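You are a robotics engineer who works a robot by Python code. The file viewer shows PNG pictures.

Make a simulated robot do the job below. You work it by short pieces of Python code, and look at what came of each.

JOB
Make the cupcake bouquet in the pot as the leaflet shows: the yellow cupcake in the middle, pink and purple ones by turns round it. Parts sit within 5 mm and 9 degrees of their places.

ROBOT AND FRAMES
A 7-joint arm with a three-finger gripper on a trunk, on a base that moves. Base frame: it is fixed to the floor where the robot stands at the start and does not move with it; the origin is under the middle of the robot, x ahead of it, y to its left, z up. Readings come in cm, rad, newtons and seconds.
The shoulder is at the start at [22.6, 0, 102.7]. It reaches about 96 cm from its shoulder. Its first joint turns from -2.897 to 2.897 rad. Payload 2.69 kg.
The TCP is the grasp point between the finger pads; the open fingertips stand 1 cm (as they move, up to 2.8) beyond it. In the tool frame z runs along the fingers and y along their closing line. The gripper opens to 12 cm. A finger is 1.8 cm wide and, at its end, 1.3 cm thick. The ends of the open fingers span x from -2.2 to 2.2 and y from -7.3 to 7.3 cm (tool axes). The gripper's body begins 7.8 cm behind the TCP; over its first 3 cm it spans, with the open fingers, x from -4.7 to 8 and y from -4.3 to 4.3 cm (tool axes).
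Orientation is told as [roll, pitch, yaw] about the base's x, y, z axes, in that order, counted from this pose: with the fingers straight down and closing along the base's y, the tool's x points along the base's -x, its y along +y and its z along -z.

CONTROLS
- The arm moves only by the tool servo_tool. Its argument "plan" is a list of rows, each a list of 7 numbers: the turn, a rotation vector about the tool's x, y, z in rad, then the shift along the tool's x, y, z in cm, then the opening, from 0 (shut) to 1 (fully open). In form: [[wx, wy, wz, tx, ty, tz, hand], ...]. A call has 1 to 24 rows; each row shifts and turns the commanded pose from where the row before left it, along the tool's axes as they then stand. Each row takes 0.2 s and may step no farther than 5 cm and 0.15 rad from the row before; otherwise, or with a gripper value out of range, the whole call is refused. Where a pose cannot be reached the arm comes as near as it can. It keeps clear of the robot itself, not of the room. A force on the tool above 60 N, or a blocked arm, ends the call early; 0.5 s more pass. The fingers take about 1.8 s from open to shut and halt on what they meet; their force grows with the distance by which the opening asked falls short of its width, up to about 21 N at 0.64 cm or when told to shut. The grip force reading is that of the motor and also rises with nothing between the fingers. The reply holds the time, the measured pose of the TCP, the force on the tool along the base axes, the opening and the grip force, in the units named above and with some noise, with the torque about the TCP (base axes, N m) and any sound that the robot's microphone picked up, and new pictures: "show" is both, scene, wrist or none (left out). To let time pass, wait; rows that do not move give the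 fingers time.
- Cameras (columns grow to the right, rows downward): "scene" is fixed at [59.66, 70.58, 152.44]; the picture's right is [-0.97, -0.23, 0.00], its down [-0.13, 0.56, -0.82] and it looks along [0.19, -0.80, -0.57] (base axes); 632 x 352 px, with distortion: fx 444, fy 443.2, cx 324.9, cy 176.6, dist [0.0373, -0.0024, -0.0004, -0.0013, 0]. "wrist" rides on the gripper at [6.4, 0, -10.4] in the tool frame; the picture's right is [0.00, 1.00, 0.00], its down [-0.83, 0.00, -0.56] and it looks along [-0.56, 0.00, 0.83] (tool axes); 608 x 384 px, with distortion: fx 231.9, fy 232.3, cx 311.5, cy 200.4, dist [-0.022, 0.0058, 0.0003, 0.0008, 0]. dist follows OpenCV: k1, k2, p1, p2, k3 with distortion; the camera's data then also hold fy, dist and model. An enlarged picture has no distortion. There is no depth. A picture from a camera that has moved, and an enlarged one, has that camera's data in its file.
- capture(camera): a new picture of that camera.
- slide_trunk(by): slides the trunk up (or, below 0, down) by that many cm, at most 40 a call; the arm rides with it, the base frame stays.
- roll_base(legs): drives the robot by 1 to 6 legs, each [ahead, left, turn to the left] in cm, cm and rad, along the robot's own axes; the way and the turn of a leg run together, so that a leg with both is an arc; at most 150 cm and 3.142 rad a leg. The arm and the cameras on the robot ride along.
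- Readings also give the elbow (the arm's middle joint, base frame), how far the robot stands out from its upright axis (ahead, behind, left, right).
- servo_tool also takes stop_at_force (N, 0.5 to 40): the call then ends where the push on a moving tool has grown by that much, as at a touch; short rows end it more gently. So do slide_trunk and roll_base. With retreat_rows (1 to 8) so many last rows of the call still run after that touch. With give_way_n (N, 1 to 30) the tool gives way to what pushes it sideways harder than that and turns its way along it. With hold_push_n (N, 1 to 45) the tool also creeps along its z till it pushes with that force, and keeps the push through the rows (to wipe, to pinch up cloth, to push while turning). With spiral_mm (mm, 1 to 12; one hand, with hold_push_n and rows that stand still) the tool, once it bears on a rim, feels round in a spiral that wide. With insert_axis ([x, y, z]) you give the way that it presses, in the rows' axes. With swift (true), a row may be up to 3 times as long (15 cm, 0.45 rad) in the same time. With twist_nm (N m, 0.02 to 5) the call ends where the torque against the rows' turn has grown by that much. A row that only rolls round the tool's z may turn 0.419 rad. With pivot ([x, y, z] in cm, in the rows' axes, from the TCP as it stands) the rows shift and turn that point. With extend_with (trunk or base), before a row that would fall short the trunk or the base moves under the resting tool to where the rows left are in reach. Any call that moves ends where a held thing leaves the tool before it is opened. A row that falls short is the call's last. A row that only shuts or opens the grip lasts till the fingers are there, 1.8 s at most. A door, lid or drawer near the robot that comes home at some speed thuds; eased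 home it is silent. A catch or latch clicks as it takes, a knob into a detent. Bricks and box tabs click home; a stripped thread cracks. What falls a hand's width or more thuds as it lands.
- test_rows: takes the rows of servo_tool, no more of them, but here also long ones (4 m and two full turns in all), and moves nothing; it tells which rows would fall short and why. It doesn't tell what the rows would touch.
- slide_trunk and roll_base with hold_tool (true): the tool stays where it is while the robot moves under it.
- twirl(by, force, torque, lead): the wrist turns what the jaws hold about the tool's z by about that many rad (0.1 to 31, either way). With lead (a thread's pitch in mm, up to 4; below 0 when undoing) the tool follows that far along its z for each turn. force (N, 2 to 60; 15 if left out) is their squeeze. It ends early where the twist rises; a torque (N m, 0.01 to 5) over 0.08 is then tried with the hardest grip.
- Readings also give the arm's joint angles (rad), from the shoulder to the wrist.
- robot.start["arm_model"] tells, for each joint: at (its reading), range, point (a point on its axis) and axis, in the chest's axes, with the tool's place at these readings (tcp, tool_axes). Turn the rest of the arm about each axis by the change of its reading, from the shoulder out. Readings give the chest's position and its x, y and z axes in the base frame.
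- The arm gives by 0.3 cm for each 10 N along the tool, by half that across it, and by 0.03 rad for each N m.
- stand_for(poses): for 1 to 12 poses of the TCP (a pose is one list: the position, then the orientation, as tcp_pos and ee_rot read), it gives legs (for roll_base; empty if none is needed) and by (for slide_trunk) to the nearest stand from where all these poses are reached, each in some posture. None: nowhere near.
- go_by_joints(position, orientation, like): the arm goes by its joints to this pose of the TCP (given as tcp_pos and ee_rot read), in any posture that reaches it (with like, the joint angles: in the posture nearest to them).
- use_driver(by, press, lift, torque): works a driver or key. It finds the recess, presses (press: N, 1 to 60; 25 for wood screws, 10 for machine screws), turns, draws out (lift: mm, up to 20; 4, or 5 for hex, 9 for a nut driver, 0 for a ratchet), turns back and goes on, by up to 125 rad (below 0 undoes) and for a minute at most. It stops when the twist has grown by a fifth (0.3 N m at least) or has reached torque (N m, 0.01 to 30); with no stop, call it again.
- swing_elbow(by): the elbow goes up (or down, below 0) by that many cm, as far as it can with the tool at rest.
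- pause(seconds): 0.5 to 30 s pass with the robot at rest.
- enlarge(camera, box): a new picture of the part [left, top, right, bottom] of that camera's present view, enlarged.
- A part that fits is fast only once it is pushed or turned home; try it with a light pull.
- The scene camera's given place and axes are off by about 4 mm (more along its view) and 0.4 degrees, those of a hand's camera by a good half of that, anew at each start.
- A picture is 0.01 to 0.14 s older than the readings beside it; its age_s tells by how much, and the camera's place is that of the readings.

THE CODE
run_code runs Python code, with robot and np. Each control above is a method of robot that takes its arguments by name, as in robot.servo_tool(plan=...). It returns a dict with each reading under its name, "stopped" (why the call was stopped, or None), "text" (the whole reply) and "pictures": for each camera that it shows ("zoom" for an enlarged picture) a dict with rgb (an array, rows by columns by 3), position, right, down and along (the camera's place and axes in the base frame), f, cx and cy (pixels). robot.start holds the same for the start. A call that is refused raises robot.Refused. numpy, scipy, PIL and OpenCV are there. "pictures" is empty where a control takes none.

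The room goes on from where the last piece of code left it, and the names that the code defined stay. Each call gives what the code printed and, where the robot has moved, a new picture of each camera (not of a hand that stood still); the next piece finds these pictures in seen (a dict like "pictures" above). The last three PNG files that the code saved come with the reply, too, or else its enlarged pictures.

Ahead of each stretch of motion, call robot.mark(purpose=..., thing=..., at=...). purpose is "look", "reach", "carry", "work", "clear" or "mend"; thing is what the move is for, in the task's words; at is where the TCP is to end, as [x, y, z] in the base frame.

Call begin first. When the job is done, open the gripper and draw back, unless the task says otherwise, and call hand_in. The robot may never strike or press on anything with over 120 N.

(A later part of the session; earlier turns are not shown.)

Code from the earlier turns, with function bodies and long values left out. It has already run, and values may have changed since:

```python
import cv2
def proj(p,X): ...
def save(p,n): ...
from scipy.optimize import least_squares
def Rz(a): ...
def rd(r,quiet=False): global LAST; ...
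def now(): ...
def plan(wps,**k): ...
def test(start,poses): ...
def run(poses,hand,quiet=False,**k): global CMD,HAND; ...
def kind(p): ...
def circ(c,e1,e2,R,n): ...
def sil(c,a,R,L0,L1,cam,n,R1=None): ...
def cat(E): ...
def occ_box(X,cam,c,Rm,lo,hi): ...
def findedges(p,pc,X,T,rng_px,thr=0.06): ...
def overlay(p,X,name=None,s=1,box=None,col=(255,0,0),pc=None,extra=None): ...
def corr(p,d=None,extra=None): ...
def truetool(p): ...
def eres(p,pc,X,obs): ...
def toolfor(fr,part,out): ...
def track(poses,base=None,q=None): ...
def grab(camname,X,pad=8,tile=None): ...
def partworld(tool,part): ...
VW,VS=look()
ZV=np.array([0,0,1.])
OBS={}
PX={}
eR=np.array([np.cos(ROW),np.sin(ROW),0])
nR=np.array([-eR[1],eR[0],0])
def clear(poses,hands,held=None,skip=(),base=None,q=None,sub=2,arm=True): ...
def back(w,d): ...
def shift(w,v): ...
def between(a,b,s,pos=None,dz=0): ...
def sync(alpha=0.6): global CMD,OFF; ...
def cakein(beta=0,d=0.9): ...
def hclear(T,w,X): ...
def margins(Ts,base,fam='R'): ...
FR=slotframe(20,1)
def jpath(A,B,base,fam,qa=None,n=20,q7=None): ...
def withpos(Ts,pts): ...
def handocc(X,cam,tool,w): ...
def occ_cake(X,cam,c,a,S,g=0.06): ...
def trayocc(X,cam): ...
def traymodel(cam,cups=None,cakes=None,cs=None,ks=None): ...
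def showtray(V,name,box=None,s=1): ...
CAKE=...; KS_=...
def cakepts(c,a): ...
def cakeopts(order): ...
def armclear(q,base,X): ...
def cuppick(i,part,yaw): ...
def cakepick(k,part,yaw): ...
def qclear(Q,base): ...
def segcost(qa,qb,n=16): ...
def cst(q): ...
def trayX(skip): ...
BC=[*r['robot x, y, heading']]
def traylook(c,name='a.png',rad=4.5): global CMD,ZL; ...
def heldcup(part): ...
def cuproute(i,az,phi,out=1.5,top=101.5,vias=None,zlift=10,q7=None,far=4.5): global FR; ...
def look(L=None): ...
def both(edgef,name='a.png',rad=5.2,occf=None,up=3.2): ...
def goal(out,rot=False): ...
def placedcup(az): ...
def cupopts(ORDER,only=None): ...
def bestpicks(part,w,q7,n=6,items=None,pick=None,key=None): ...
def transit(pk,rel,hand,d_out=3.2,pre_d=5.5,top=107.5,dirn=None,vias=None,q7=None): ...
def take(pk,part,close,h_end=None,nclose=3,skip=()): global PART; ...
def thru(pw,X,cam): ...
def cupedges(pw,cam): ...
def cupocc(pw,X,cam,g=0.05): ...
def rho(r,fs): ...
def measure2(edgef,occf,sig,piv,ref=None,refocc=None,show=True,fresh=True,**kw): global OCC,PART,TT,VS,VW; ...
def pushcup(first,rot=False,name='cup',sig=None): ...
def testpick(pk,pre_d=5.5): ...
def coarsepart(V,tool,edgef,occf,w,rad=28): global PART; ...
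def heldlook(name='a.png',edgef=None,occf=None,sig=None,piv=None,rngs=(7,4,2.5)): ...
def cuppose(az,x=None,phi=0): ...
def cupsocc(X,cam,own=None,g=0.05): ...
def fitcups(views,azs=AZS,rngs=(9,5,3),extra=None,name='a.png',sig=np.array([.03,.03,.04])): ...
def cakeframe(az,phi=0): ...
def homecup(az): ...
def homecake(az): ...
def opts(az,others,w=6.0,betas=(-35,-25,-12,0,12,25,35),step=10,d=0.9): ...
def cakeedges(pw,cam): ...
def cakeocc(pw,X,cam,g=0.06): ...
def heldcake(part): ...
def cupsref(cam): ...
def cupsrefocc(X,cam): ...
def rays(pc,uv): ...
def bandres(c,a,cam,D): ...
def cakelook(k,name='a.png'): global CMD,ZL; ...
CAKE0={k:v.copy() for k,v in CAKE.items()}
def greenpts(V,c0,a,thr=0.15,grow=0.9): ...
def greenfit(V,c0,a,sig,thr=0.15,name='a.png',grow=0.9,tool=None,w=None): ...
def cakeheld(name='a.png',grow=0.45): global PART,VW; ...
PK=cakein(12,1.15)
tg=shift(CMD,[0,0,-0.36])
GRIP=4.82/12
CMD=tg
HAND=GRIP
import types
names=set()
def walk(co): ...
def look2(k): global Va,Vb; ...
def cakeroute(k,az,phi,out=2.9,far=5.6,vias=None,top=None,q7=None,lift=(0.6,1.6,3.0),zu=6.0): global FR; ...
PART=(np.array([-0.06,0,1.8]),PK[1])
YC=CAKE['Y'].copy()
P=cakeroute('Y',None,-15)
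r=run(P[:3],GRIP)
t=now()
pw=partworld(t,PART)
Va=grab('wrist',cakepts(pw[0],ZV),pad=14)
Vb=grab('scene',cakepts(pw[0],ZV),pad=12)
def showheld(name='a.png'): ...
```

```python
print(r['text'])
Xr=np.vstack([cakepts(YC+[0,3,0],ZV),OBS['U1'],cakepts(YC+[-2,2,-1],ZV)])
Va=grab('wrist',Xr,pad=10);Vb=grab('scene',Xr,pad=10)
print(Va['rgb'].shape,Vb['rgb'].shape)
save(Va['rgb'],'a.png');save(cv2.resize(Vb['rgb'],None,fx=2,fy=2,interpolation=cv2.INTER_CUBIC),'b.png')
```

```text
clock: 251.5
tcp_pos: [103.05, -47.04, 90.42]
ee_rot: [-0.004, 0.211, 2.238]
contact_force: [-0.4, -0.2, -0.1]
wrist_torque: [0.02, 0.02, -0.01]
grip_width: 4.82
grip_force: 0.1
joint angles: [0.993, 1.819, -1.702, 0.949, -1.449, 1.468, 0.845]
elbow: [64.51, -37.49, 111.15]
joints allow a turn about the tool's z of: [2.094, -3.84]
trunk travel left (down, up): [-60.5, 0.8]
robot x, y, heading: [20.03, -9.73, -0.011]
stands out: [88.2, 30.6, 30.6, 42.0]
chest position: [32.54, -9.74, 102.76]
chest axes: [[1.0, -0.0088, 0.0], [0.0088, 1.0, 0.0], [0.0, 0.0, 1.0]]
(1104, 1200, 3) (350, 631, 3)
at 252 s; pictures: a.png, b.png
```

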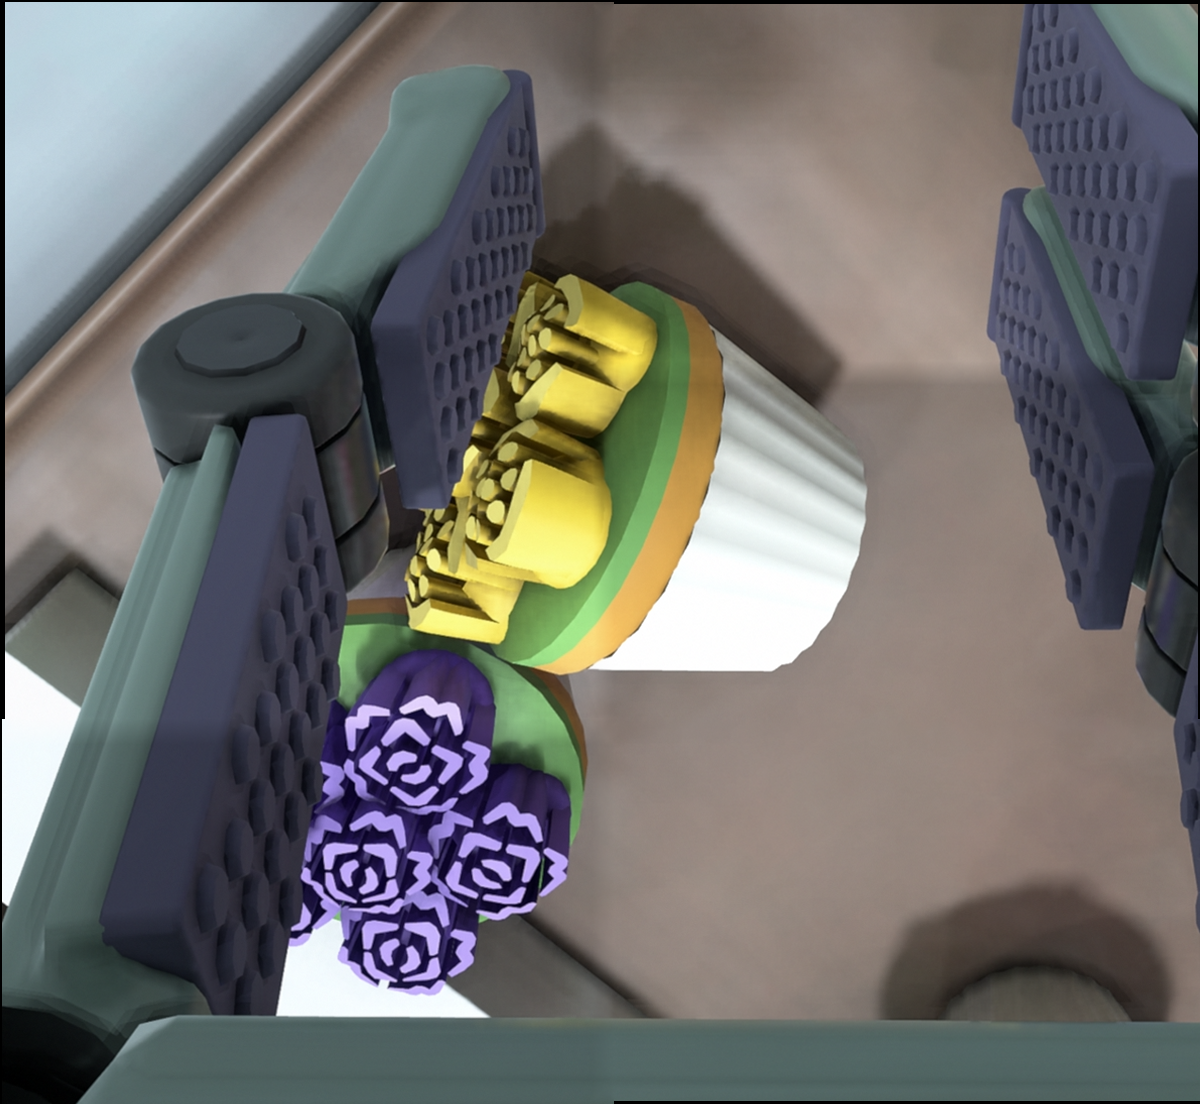

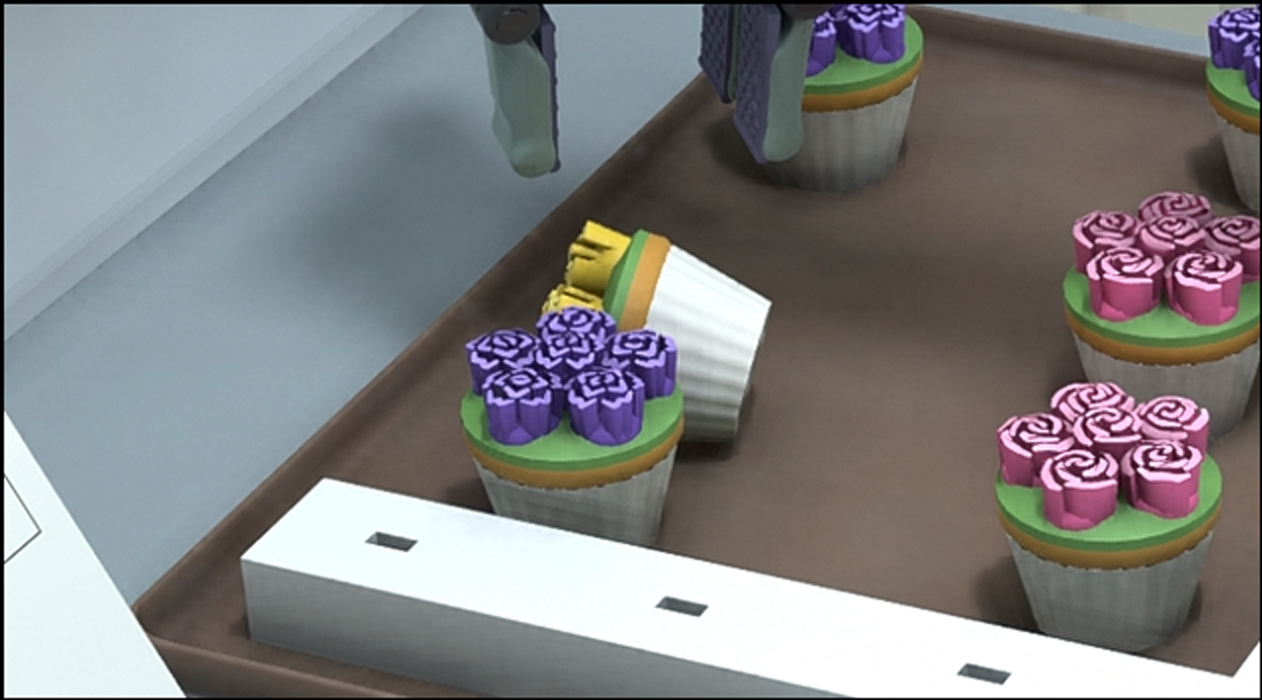

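```python
def hit(V,uv,z):
    pc=corr(V);d=rays(pc,np.array([uv],float))[0];return pc['position']+d*(z-pc['position'][2])/d[2]
def fitcake(views,c0,a0,sig,occ=None,rngs=(30,15,8,4),name='a.png',rad=5):
    e1=np.cross(a0,[0.3,0.1,1.] if abs(a0[2])<0.8 else [1.,0,0]);e1/=np.linalg.norm(e1);e2=np.cross(a0,e1);x=np.zeros(5)
    def mk(x):
        a=a0+e1*x[3]+e2*x[4];return c0+x[:3],a/np.linalg.norm(a)
    def model(x,cam):
        c,a=mk(x);u=e1-a*(e1@a);u/=np.linalg.norm(u);v=np.cross(a,u);S=KS_
        E=[circ(c-a*dz,u,v,R,48) for R,dz in((S['R1'],0),(S['R1'],S['F']),(S['R2']+0.03,S['D2']),(S['R3'],S['H']))]+sil(c,a,S['R2'],S['D2'],S['H'],cam,12,S['R3']);return cat(E)
    def vis(x,V):
        cam=corr(V)['position'];X=model(x,cam)[0];c,a=mk(x);return ~occ_cake(X,cam,c,a,KS_)&~(occ(X,cam) if occ else False)
    for rg in rngs:
        obs=[]
        for V in views:
            pc=corr(V);X,T=model(x,pc['position']);uv,nv,ok=findedges(V,pc,X,T,rg if kind(V)=='w' else max(2,rg*.4),0.1);obs.append((uv,nv,ok&vis(x,V)))
        f=lambda x:np.r_[np.concatenate([rho(eres(V,corr(V),model(x,corr(V)['position'])[0],ob),max(1,rg/4)) for V,ob in zip(views,obs)]),x/sig]
        s=least_squares(f,x,x_scale=sig);x=s.x
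    c,a=mk(x);print('cake',c.round(2),'axis',a.round(3),'elev',np.degrees(np.arcsin(a[2])).round(1),'az',np.degrees(np.arctan2(a[1],a[0])).round(1),'n',[int(o[2].sum()) for o in obs],'med',np.median(np.abs(s.fun[:-5])).round(2))
    if name:
        ims=[]
        for V in views:
            pc=corr(V);X=model(x,pc['position'])[0][vis(x,V)];cc=proj(pc,c-a)[0];rp=rad*pc['f']/((c-pc['position'])@pc['along']);h,w=V['rgb'].shape[:2]
            im=overlay(V,X,None,700/(2*rp),[max(0,cc[0]-rp),max(0,cc[1]-rp),min(w,cc[0]+rp),min(h,cc[1]+rp)]);o=np.zeros((704,704,3),np.uint8);o[:im.shape[0],:im.shape[1]]=im[:704,:704];ims.append(o)
        save(np.hstack(ims),name)
    return c,a
c_=hit(Va,(565,470),85.1);b_=hit(Va,(800,555),84.15);print(c_,b_,np.linalg.norm(c_-b_));a_=(c_-b_)/np.linalg.norm(c_-b_)
tl=truetool(Va)
YC,YA=fitcake([Va,Vb],c_,a_,np.array([.4,.4,.2,.1,.1]),occ=lambda X,cam:handocc(X,cam,tl,4.82)|occ_cake(X,cam,CAKE['U1'],ZV,KS_,-0.1))
U1c,_=fitcake([Va,Vb],CAKE0['U1'],ZV,np.array([.4,.4,.1,.002,.002]),occ=lambda X,cam:handocc(X,cam,tl,4.82)|occ_cake(X,cam,YC,YA,KS_,-0.1)|occ_box(X,cam,PX['At'],np.stack([eR,nR,ZV],1),[0,-4,-2.5],[45,0,-.03]),name='b.png');print(CAKE0['U1'])
```

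```text
[102.602 -41.602  85.1  ] [ 98.867 -42.157  84.15 ] 3.893829151804905
cake [102.71 -41.73  85.28] axis [0.949 0.101 0.298] elev 17.3 az 6.1 n [121, 86] med 0.83
cake [101.63 -36.3   86.12] axis [0.    0.001 1.   ] elev 89.9 az 62.9 n [9, 107] med 0.29
[101.609 -36.182  86.272]
at 252 s; pictures: a.png, b.png
```

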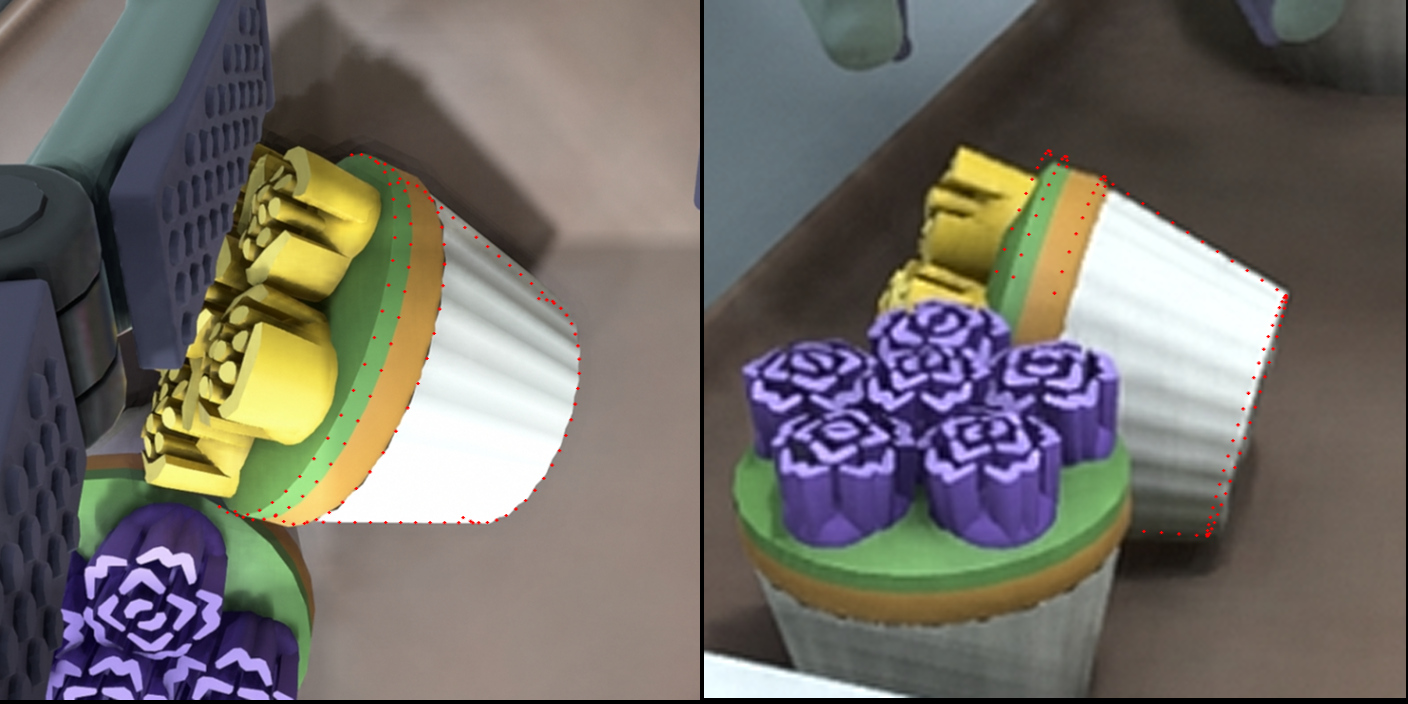

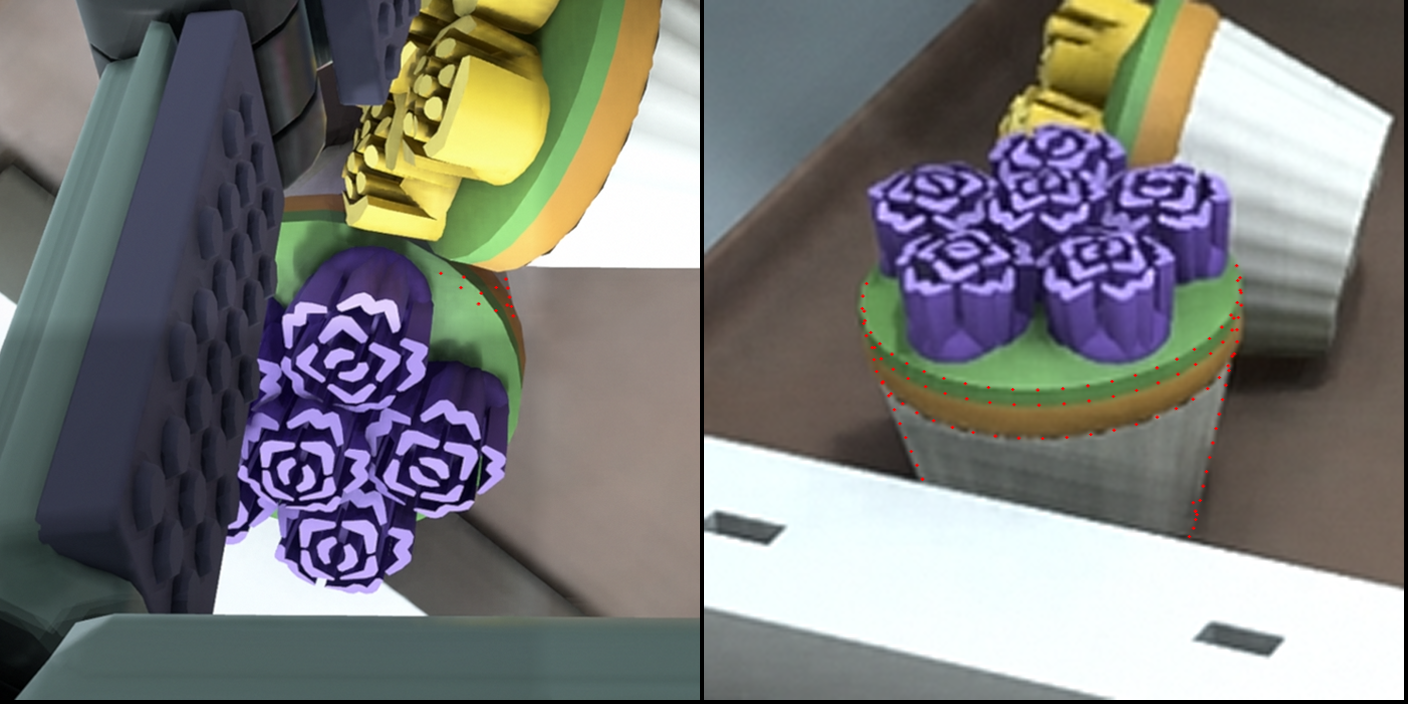

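```python
def fitcake2(views,c0,a0,occ,rngs=(14,8,4,3)):
    e1=np.cross(a0,[0,0,1.] if abs(a0[2])<0.8 else [1.,0,0]);e1/=np.linalg.norm(e1);e2=np.cross(a0,e1);x=np.zeros(11);sig=np.array([.3,.3,.3,.1,.1,.05,.05,.05,.12,.12,.12])
    def mk(x):
        a=a0+e1*x[3]+e2*x[4];return c0+x[:3],a/np.linalg.norm(a)
    def model(x,V):
        cam=corr(V)['position'];c,a=mk(x)
        if kind(V)=='w':c=c+x[8:]
        u=e1-a*(e1@a);u/=np.linalg.norm(u);v=np.cross(a,u);S=KS_
        E=[circ(c-a*dz,u,v,R,48) for R,dz in((S['R1'],0),(S['R1'],S['F']),(S['R2']+0.03,S['D2']),(S['R3'],S['H']))]+sil(c,a,S['R2'],S['D2'],S['H'],cam,12,S['R3']);X,T=cat(E)
        vis=~occ_cake(X,cam,c,a,KS_)&~occ(X,cam)
        M=np.eye(3)+x[5]*np.outer(u,u)+x[6]*np.outer(v,v)+x[7]*(np.outer(u,v)+np.outer(v,u));return c+(X-c)@M,T,vis
    for rg in rngs:
        obs=[]
        for V in views:
            X,T,v=model(x,V);uv,nv,ok=findedges(V,corr(V),X,T,rg if kind(V)=='w' else max(2,rg*.5),0.1);obs.append((uv,nv,ok&v))
        f=lambda x:np.r_[np.concatenate([rho(eres(V,corr(V),model(x,V)[0],ob),max(1,rg/4)) for V,ob in zip(views,obs)]),x/sig]
        s=least_squares(f,x,x_scale=sig);x=s.x
    c,a=mk(x);print(c.round(2),'elev',np.degrees(np.arcsin(a[2])).round(1),'az',np.degrees(np.arctan2(a[1],a[0])).round(1),'strain',x[5:8].round(3),'wrist off',x[8:].round(2),'med',np.median(np.abs(s.fun[:-11])).round(2))
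    ims=[]
    for V in views:
        pc=corr(V);X,T,v=model(x,V);cc=proj(pc,c-a)[0];rp=4.5*pc['f']/((c-pc['position'])@pc['along']);h,w=V['rgb'].shape[:2]
        im=overlay(V,X[v],None,700/(2*rp),[max(0,cc[0]-rp),max(0,cc[1]-rp),min(w,cc[0]+rp),min(h,cc[1]+rp)]);o=np.zeros((704,704,3),np.uint8);o[:im.shape[0],:im.shape[1]]=im[:704,:704];ims.append(o)
    save(np.hstack(ims),'a.png');return c,a,x
YC2,YA2,x_=fitcake2([Va,Vb],YC,YA,lambda X,cam:handocc(X,cam,tl,4.82)|occ_cake(X,cam,CAKE['U1'],ZV,KS_,-0.1))
# rectify the frosting plane in the pre-grasp view and the first gripped view
def rect(V,c,z,R,n=600,half=3.2):
    g=np.linspace(-half,half,n);U,W=np.meshgrid(g,g);ey=R[:,1];ex=np.cross(ey,-ZV);X=np.r_[c[:2],z]+U.reshape(-1,1)*ey+W.reshape(-1,1)*ex*-1
    uv=proj(corr(V),X).astype(np.float32);return cv2.remap(V['rgb'],uv[:,0].reshape(n,n),uv[:,1].reshape(n,n),cv2.INTER_LINEAR)
Rt=truetool(VW)[1];A_=rect(ZL,np.array([103.25,-47.5]),87.6,Rt);B_=rect(VW,np.array([103.3,-47.42]),87.55,Rt)
save(np.hstack([A_,B_,np.dstack([A_[...,0],B_[...,0],B_[...,0]])]),'b.png')
```

```text
[102.66 -41.7   85.16] elev 16.6 az 7.2 strain [0.027 0.01  0.006] wrist off [-0.08  0.12 -0.23] med 0.77
at 252 s; pictures: a.png, b.png
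```

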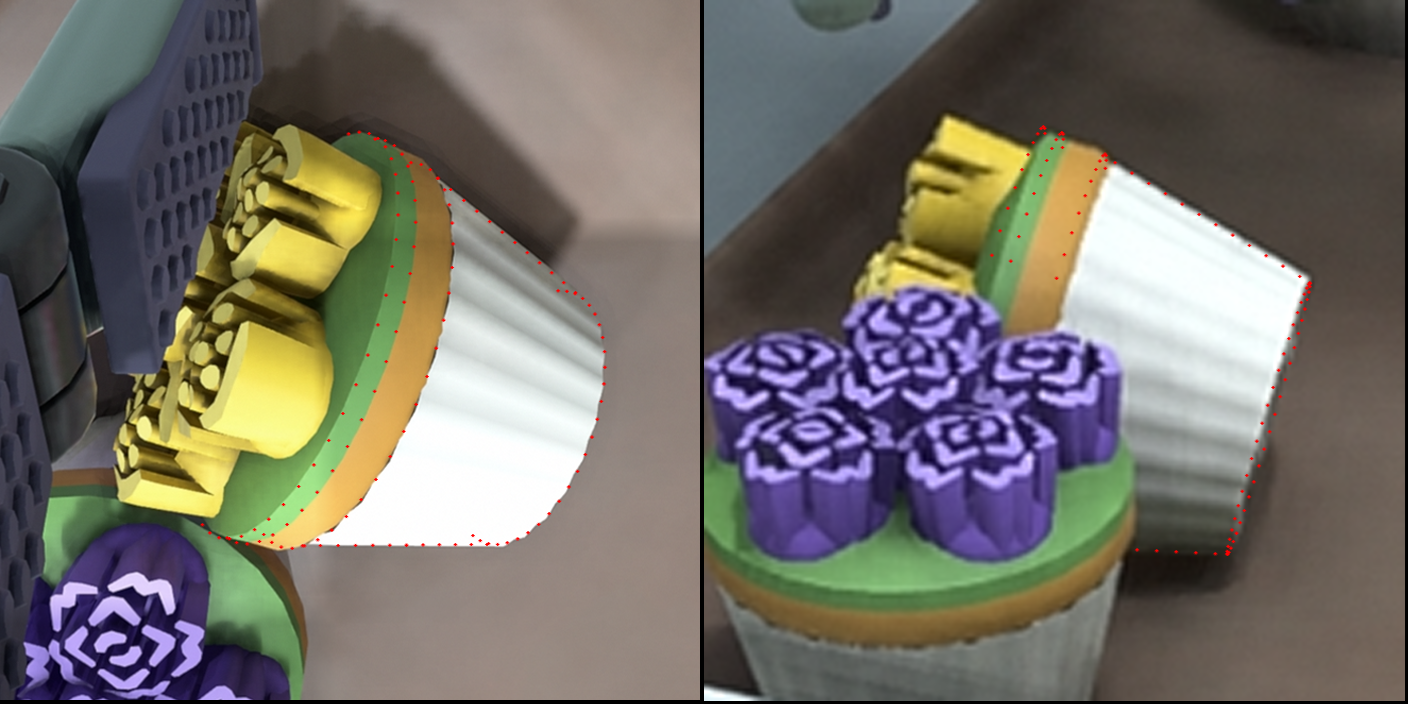

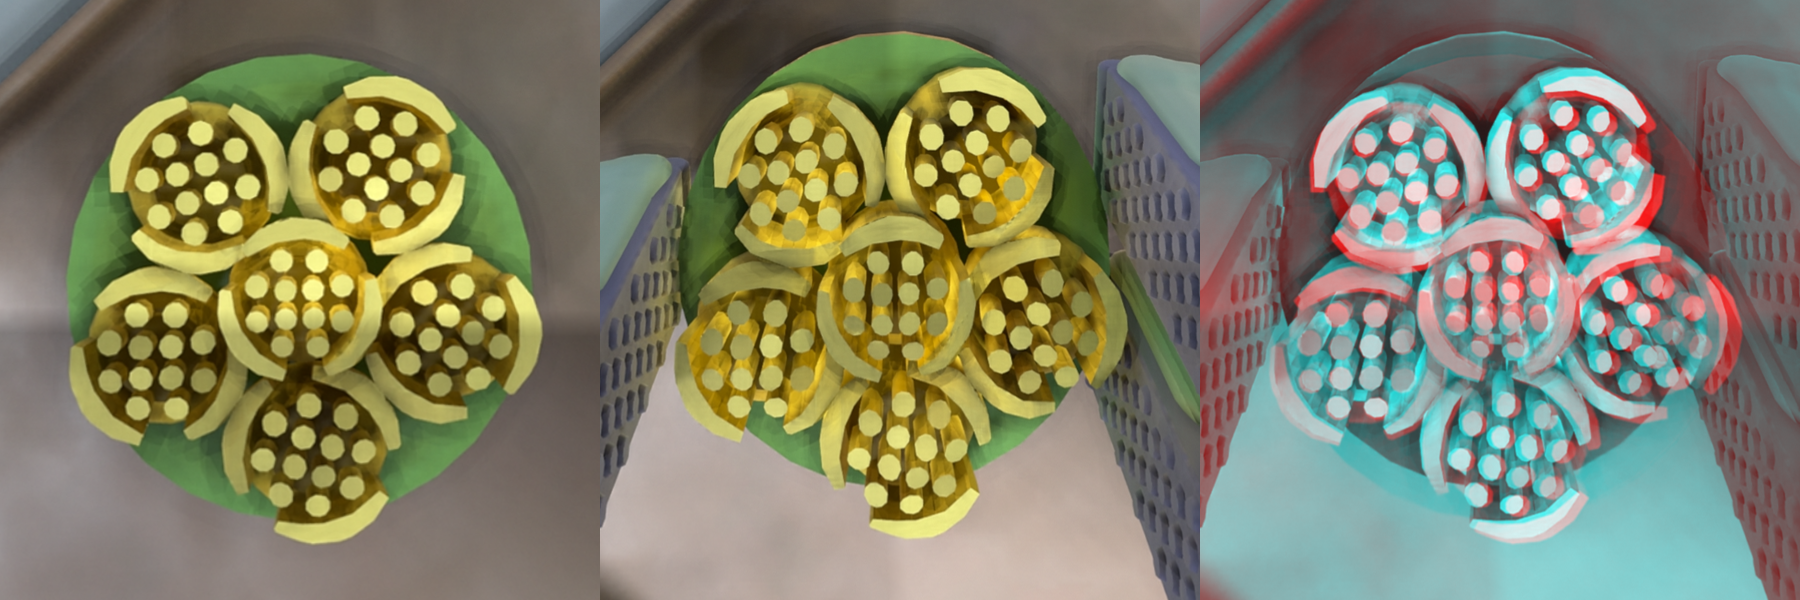

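```python
YC=np.array([102.68,-41.72,85.2]);YA=YA2.copy();CAKE['U1']=np.array([101.63,-36.3,86.17]);OBS['U1']=cakepts(CAKE['U1'],ZV);OBS['Ylying']=cakepts(YC,YA)
print(eR,nR,PX['At'],OBS['table'][:,2].max())
Xo=np.vstack([OBS[k] for k in ('Ylying','foam','K1','K2','U3','table')])
for b in(-12,0,12,22):
    pt=cakein(b,1.7);ys=list(range(140,215,10));Ts=[cakepick('U1',pt,y) for y in ys];m,Q=margins(Ts+[shift(T,[0,0,7]) for T in Ts],BC)
    print(b,[(y,round(hclear(T,6.8,Xo),1),round(hclear(shift(T,-eR*5),6.4,Xo),1),round(float(min(m[i],m[i+len(ys)])),2),round(float(Q[i,6]),1)) for i,(y,T) in enumerate(zip(ys,Ts))])
def sidein(beta,x0=-0.1,z0=0.95,ring=0.6):
    b=np.radians(beta);a=np.array([np.sin(b),0,-np.cos(b)]);rho_=np.array([0,1.,0]);return np.array([x0,0,z0])+a*ring,np.stack([rho_,np.cross(a,rho_),a],1)
def lyingframe(c,a,roll=0):
    xh=np.cross(a,ZV);xh/=np.linalg.norm(xh);return c,np.stack([xh,np.cross(a,xh),a],1)@Rz(np.radians(roll))
Xo2=np.vstack([OBS[k] for k in ('foam','K1','K2','U3','table')]+[OBS['U1']-eR*5])
for b in(50,55,60,65,73,80):
    o=[]
    for roll in(-15,0,15):
        T=toolfor(lyingframe(YC,YA,roll),sidein(b),0);m,Q=margins([T,back(T,5),shift(T,[0,0,7])],BC);o.append((roll,T[1][:,2].round(2).tolist(),m.round(2).tolist(),round(float(Q[0,6]),1),round(hclear(T,7,Xo2),1)))
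    print('side',b,o)
Xb=np.vstack([OBS[k] for k in OBS if k[:2] in('L@','C@') and k!='C@None'])
for b in(55,65,73):
    ph=list(range(-180,180,15));Ts=[toolfor(cakeframe(None,p),sidein(b),1.5) for p in ph];m,Q=margins(Ts+[shift(T,[0,0,4]) for T in Ts],BC);m=m.reshape(2,-1).min(0)
    print('place',b,[(p,round(hclear(T,6,Xb),1),round(float(mm),2),round(float(q[6]),1)) for p,T,mm,q in zip(ph,Ts,m,Q) if mm>0.1])
```

```text
[ 0.989 -0.149  0.   ] [0.149 0.989 0.   ] [ 63.393 -23.182  84.692] 82.0
-12 [(140, -0.0, 0.2, 0.39, 2.4), (150, 0.3, 0.3, 0.38, 2.2), (160, 0.5, 0.4, 0.35, 2.0), (170, 0.8, 0.8, 0.32, 1.8), (180, 1.3, 1.3, 0.29, 1.6), (190, 0.7, 0.8, 0.26, 1.4), (200, 0.2, 0.2, 0.22, 1.2), (210, 0.1, 0.1, 0.19, 1.0)]
0 [(140, -0.1, -0.0, 0.32, 2.4), (150, 0.1, -0.0, 0.32, 2.2), (160, 0.2, 0.2, 0.32, 2.0), (170, 0.9, 0.9, 0.32, 1.9), (180, 1.5, 1.3, 0.32, 1.7), (190, 0.9, 1.0, 0.32, 1.5), (200, 0.3, 0.3, 0.32, 1.3), (210, 0.0, 0.1, 0.32, 1.2)]
12 [(140, -0.3, -0.4, 0.23, 2.4), (150, -0.1, 0.1, 0.25, 2.3), (160, 0.5, 0.5, 0.27, 2.1), (170, 1.1, 1.1, 0.28, 2.0), (180, 1.8, 1.3, 0.3, 1.8), (190, 1.1, 1.2, 0.32, 1.7), (200, 0.5, 0.6, 0.33, 1.5), (210, -0.1, 0.1, 0.35, 1.3)]
22 [(140, -0.4, -0.4, 0.17, 2.4), (150, -0.1, 0.1, 0.21, 2.3), (160, 0.5, 0.6, 0.24, 2.2), (170, 1.1, 1.1, 0.26, 2.0), (180, 1.7, 1.3, 0.29, 1.9), (190, 1.1, 1.2, 0.31, 1.8), (200, 0.4, 0.7, 0.33, 1.6), (210, -0.1, 0.1, 0.36, 1.5)]
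side 50 [(-15, [-0.38, -0.25, -0.89], [-1.0, -1.0, -1.0], 0.0, 0.4), (0, [-0.39, -0.05, -0.92], [-1.0, -1.0, -1.0], 0.0, 1.1), (15, [-0.43, 0.15, -0.89], [-1.0, -1.0, -1.0], 0.0, 0.3)]
side 55 [(-15, [-0.29, -0.25, -0.92], [0.21, -1.0, 0.11], -0.2, 0.4), (0, [-0.31, -0.04, -0.95], [-1.0, -1.0, -1.0], 0.0, 1.3), (15, [-0.35, 0.17, -0.92], [-1.0, -1.0, -1.0], 0.0, 0.4)]
side 60 [(-15, [-0.21, -0.25, -0.94], [0.29, 0.22, 0.2], -0.1, 0.4), (0, [-0.23, -0.03, -0.97], [0.16, -1.0, -1.0], -0.5, 1.3), (15, [-0.27, 0.19, -0.94], [-1.0, -1.0, -1.0], 0.0, 0.5)]
side 65 [(-15, [-0.12, -0.25, -0.96], [0.36, 0.29, 0.27], 0.0, 0.5), (0, [-0.15, -0.02, -0.99], [0.29, 0.2, 0.18], -0.3, 1.4), (15, [-0.18, 0.21, -0.96], [-1.0, -1.0, -1.0], 0.0, 0.5)]
side 73 [(-15, [0.01, -0.25, -0.97], [0.43, 0.36, 0.34], 0.1, 0.6), (0, [-0.01, -0.0, -1.0], [0.41, 0.34, 0.31], -0.2, 1.5), (15, [-0.05, 0.24, -0.97], [0.26, -1.0, -1.0], -0.5, 0.5)]
side 80 [(-15, [0.14, -0.24, -0.96], [0.46, 0.4, 0.37], 0.1, 0.7), (0, [0.11, 0.01, -0.99], [0.48, 0.42, 0.39], -0.1, 1.1), (15, [0.07, 0.27, -0.96], [0.4, 0.31, 0.29], -0.4, 0.3)]
place 55 [(-15, 0.3, 0.22, 0.0), (0, 0.4, 0.37, -0.3), (15, 0.9, 0.53, -0.6), (30, 0.6, 0.48, -0.9), (45, 0.2, 0.34, -1.1), (60, 0.4, 0.18, -1.4)]
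place 65 [(-15, 0.3, 0.16, -0.1), (0, 0.6, 0.33, -0.4), (15, 1.0, 0.52, -0.7), (30, 0.4, 0.53, -0.9), (45, 0.3, 0.36, -1.1), (60, 0.6, 0.18, -1.4)]
place 73 [(-15, 0.4, 0.13, -0.1), (0, 0.7, 0.31, -0.5), (15, 0.9, 0.5, -0.7), (30, 0.4, 0.57, -0.9), (45, 0.4, 0.38, -1.1), (60, 0.7, 0.19, -1.4)]
at 252 s; pictures: none, as the robot has not moved
```

```python
PK=cakein(12,1.7);pk=cakepick('U1',PK,180);sync()
pre=back(pk,6.0);u=shift(CMD,[0,0,2.5])
Pm=plan([CMD,u,shift(between(u,pre,0.5),[0,0,1.2]),pre],vmax=2.5,wmax=0.14);hs=list(np.interp(np.arange(len(Pm)),[1,len(Pm)-2],[HAND,0.6]))
print(len(Pm),test(CMD,Pm+[pk]));clear(Pm,hs)
```

```text
9 every row is in reach
  ik err 0.0 margin 0.27 q end [ 0.92  1.88 -1.66  1.18 -1.45  1.66  1.8 ] elbow zmin 111.0
  clear {'hand': {('Ylying'): (2.35, 0), ('U3'): (3.07, 0), ('U1'): (3.2, 8), ('foam'): (5.59, 8)}, 'part': {}, 'arm': {}}
at 252 s; pictures: scene, wrist
```

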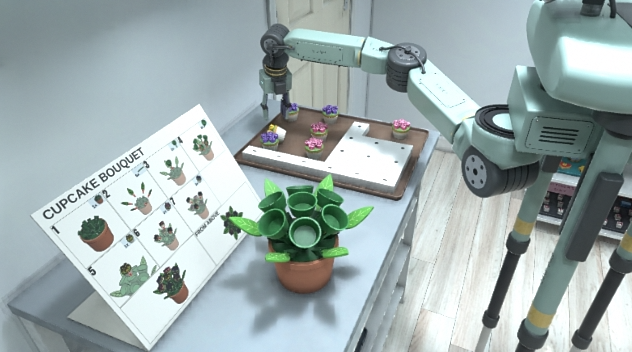

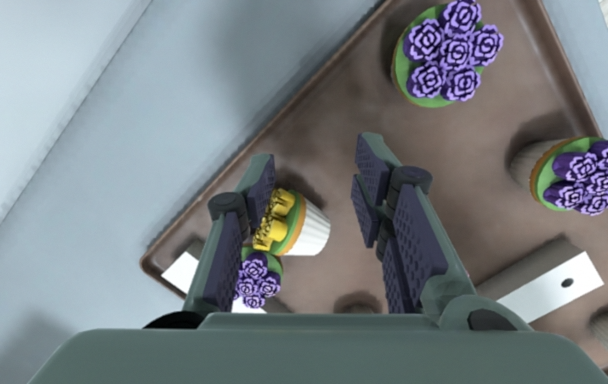

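```python
robot.mark(purpose='mend',thing='purple cupcake that blocks the fallen yellow one',at=list(map(float,pk[0])))
r=run(Pm,hs)
ZL=grab('wrist',np.vstack([OBS['U1'],OBS['Ylying']]),pad=12);tl=truetool(ZL)
cU=greenfit(ZL,CAKE['U1'],ZV,np.array([.3,.3,.1]),grow=0.3,name='b.png');print(cU)
Vb=grab('scene',np.vstack([OBS['U1'],OBS['Ylying']]),pad=10)
Yc3,Ya3=fitcake([ZL,Vb],YC,YA,np.array([.3,.3,.2,.05,.05]),occ=lambda X,cam:handocc(X,cam,tl,7.2)|occ_cake(X,cam,CAKE['U1'],ZV,KS_,-0.1),rngs=(15,8,4))
```

```text
stop: stopped in row 2: the held thing left the tool; the commanded pose is now the measured one | t 252.2 tcp [103.05, -47.03, 90.4] rot [-0.004, 0.211, 2.238] F [-0.2, -0.3, 0.2] M [-0.02, -0.02, -0.01] w 4.82 gf 0.0
   q [0.993, 1.819, -1.702, 0.949, -1.449, 1.468, 0.845] elbow [64.51, -37.49, 111.15] base [20.03, -9.73, -0.011] chest [32.54, -9.74, 102.76]
    ["joints allow a turn about the tool's z of: [2.094, -3.84]", 'stopped in row 2: the held thing left the tool; the commanded pose is now the measured one']
   at [103.214 -46.98   90.595] miss [  1.584 -12.111  -2.306] rot miss mrad [  1.  -3. 666.] STOPPED stopped in row 2: the held thing left the tool; the commanded pose is now the measured one
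green fit n 156 inliers 104 sectors of 12: 5 dx [ 0.189 -0.249  0.066]
[101.819 -36.549  86.236]
cake [102.7  -41.76  85.31] axis [0.949 0.1   0.299] elev 17.4 az 6.0 n [118, 83] med 0.93
at 252 s; pictures: scene, wrist, b.png, a.png
```

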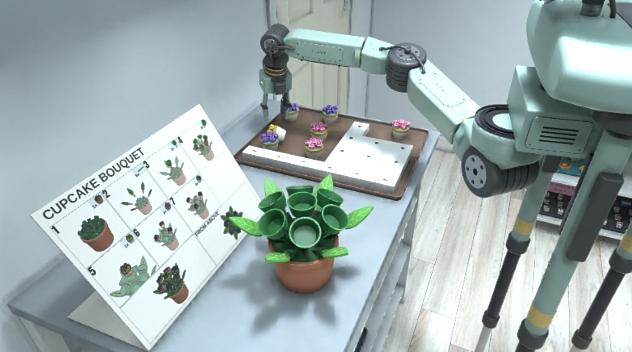

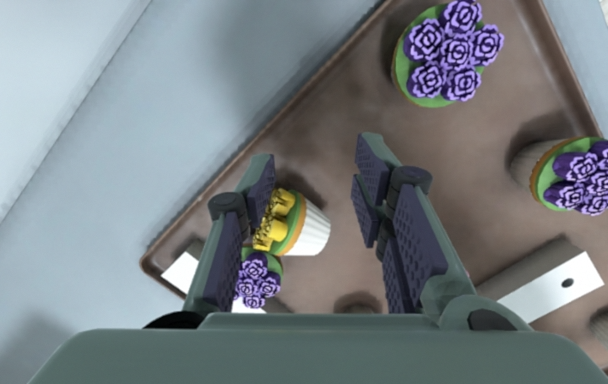

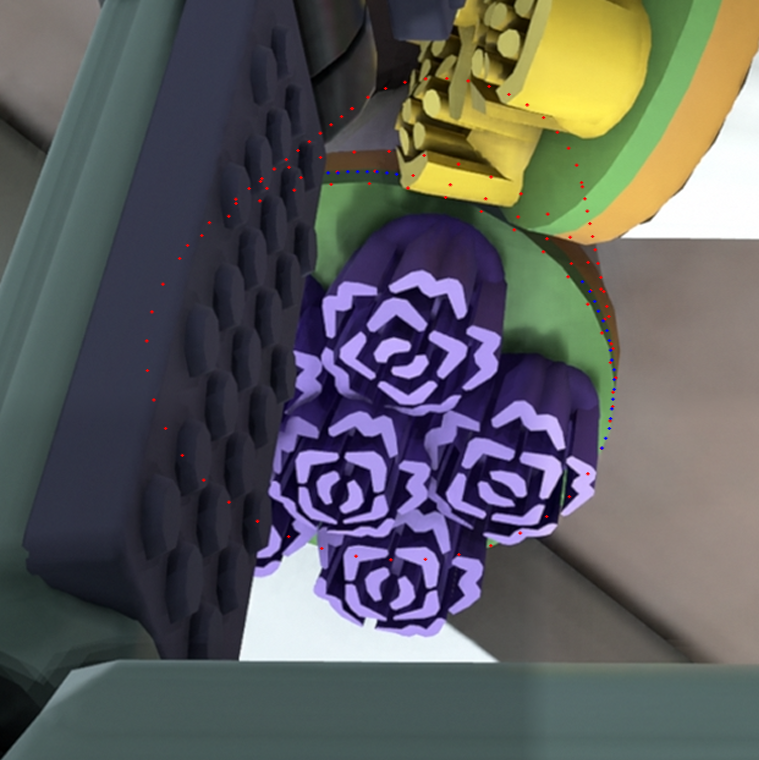

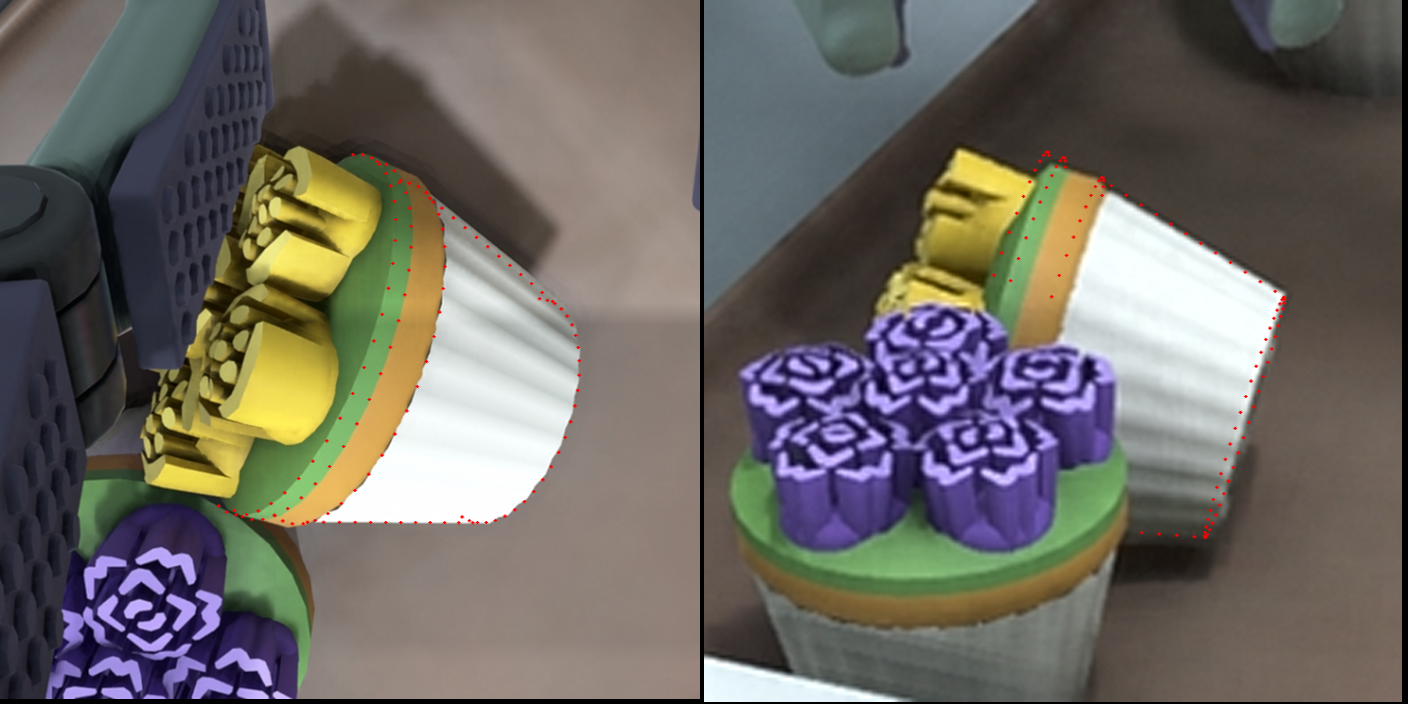

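```python
HAND=GRIP;sync();u=shift(CMD,[0,0,2.5])
Pm=plan([CMD,u,shift(between(u,pre,0.5),[0,0,1.2]),pre],vmax=2.5,wmax=0.14);hs=list(np.interp(np.arange(len(Pm)),[1,len(Pm)-2],[HAND,0.6]))
r=run(Pm,hs);assert not r['stopped']
ZL=grab('wrist',np.vstack([OBS['U1'],OBS['Ylying']]),pad=12);tl=truetool(ZL)
cU=greenfit(ZL,CAKE['U1'],ZV,np.array([.3,.3,.1]),grow=0.3,name='b.png');print(cU)
Vb=grab('scene',np.vstack([OBS['U1'],OBS['Ylying']]),pad=10)
Yc3,Ya3=fitcake([ZL,Vb],YC,YA,np.array([.3,.3,.2,.05,.05]),occ=lambda X,cam:handocc(X,cam,tl,7.2)|occ_cake(X,cam,CAKE['U1'],ZV,KS_,-0.1),rngs=(15,8,4))
```

```text
stop: None | t 254.3 tcp [101.56, -34.76, 92.92] rot [-0.005, 0.218, 1.568] F [-0.9, 0.2, 0.7] M [0.02, 0.01, 0.0] w 7.22 gf 0.1
   q [0.918, 1.934, -1.735, 1.189, -1.386, 1.604, 1.798] elbow [65.83, -34.95, 114.94] base [20.03, -9.73, -0.011] chest [32.54, -9.74, 102.76]
    ["joints allow a turn about the tool's z of: [1.222, -4.712]"]
   at [101.677 -34.896  93.006] miss [ 0.047 -0.026  0.104] rot miss mrad [-7. -5. -0.] 
green fit n 414 inliers 413 sectors of 12: 12 dx [ 0.139 -0.22   0.143]
[101.769 -36.52   86.313]
cake [102.62 -41.72  85.39] axis [0.949 0.137 0.285] elev 16.5 az 8.2 n [108, 63] med 0.89
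at 254 s; pictures: scene, wrist, b.png, a.png
```

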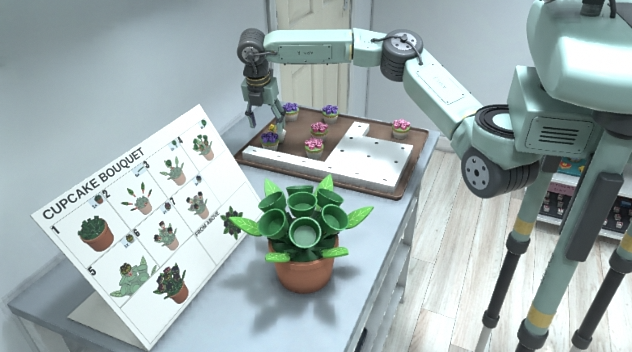

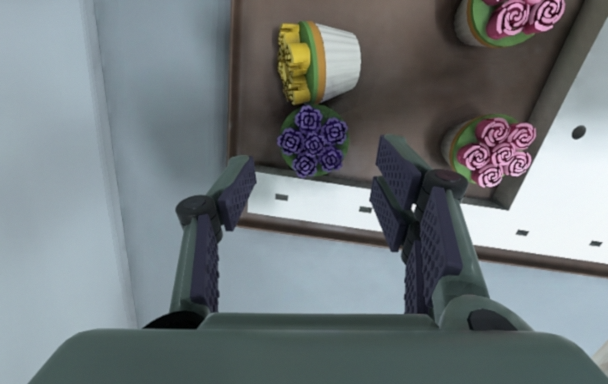

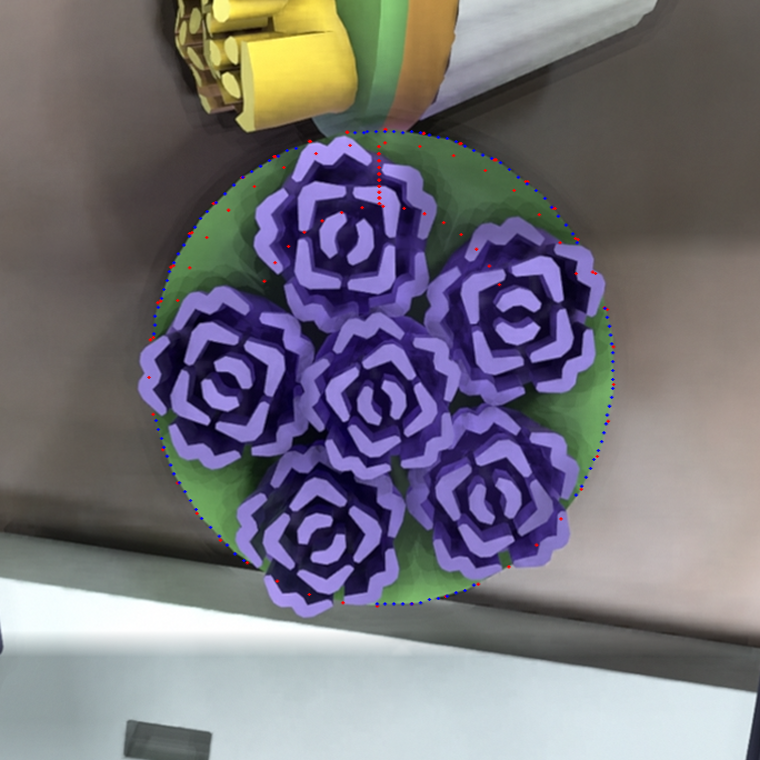

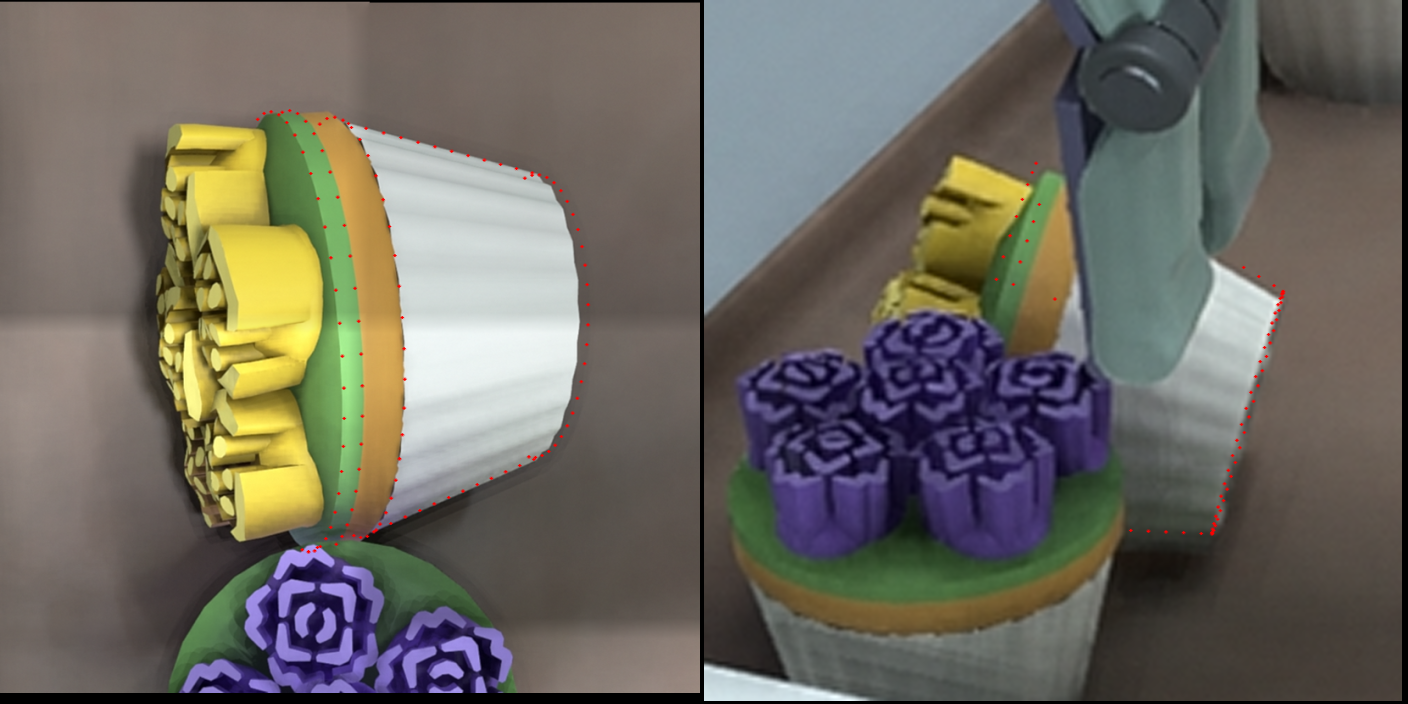

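```python
CAKE['U1']=np.r_[cU[:2],86.28];OBS['U1']=cakepts(CAKE['U1'],ZV);CMD=tl
pk=cakepick('U1',PK,180);GRIP=4.8/12
r=take(pk,PK,GRIP,0.56,nclose=3,skip=['U1'])
def heldviews(name='a.png'):
    global Va,Vb
    t=now();pw=partworld(t,PART);Xp=cakepts(pw[0],pw[1][:,2]);Va=grab('wrist',Xp,pad=14);Vb=grab('scene',Xp,pad=12);showheld(name)
heldviews();V_0=(Va,Vb)
```

```text
clear {'hand': {('Ylying'): (1.63, 4), ('foam'): (1.99, 4), ('table'): (2.36, 4), ('K1'): (5.99, 4)}, 'part': {}, 'arm': {}}
stop: stopped in row 8: the held thing left the tool; the commanded pose is now the measured one | t 257.8 tcp [101.64, -36.22, 87.38] rot [0.005, 0.204, 1.572] F [0.0, 0.5, -0.2] M [-0.02, -0.01, 0.01] w 4.93 gf 2.5
   q [0.929, 1.855, -1.784, 1.196, -1.426, 1.534, 1.796] elbow [65.72, -35.85, 112.13] base [20.02, -9.73, -0.011] chest [32.53, -9.74, 102.76]
    ['mean force: [-0.11, -0.16, 0.45]', "joints allow a turn about the tool's z of: [1.222, -4.712]", 'stopped in row 8: the held thing left the tool; the commanded pose is now the measured one']
   at [101.601 -36.169  87.181] miss [-0.168  0.168  0.038] rot miss mrad [ 7.  5. -1.] STOPPED stopped in row 8: the held thing left the tool; the commanded pose is now the measured one
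Traceback (most recent call last):
  File "code158", line 3, in <module>
    r=take(pk,PK,GRIP,0.56,nclose=3,skip=['U1'])
  File "code95", line 5, in take
    r=run(P+[pk]*nclose,hs+[close]*nclose);PART=part;assert not r['stopped'];return r
                                                            ^^^^^^^^^^^^^^^^
AssertionError
at 258 s; pictures: scene, wrist
```

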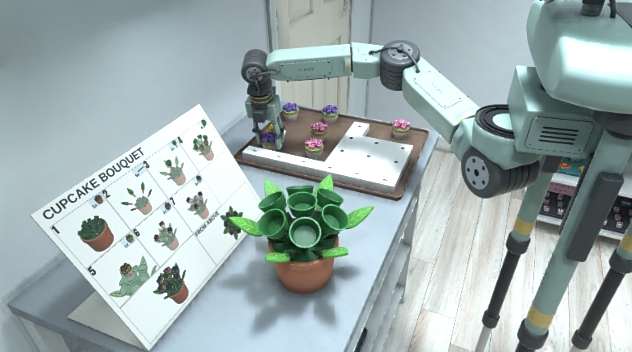

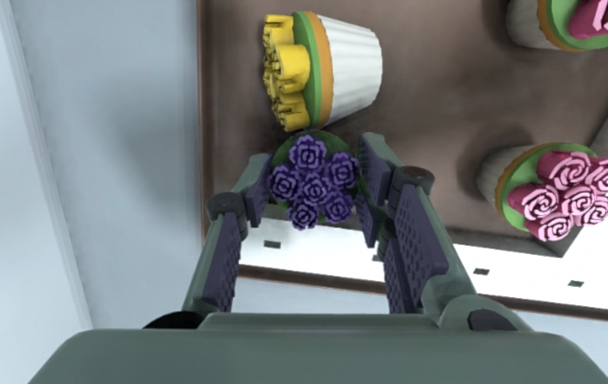

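```python
def heldviews(name='a.png'):
    global Va,Vb
    t=now();pw=partworld(t,PART);Xp=cakepts(pw[0],pw[1][:,2]);Va=grab('wrist',Xp,pad=14);Vb=grab('scene',Xp,pad=12);showheld(name)
print(LAST['text'])
heldviews();V_0=(Va,Vb);save(Va['rgb'],'b.png')
```

```text
clock: 257.8
tcp_pos: [101.64, -36.22, 87.38]
ee_rot: [0.005, 0.204, 1.572]
contact_force: [0.0, 0.5, -0.2]
mean force: [-0.11, -0.16, 0.45]
wrist_torque: [-0.02, -0.01, 0.01]
grip_width: 4.93
grip_force: 2.5
joint angles: [0.929, 1.855, -1.784, 1.196, -1.426, 1.534, 1.796]
elbow: [65.72, -35.85, 112.13]
joints allow a turn about the tool's z of: [1.222, -4.712]
trunk travel left (down, up): [-60.4, 0.9]
robot x, y, heading: [20.02, -9.73, -0.011]
stands out: [86.4, 30.6, 30.6, 33.2]
chest position: [32.53, -9.74, 102.76]
chest axes: [[1.0, -0.0088, 0.0], [0.0088, 1.0, 0.0], [0.0, 0.0, 1.0]]
stopped in row 8: the held thing left the tool; the commanded pose is now the measured one
at 258 s; pictures: a.png, b.png
```

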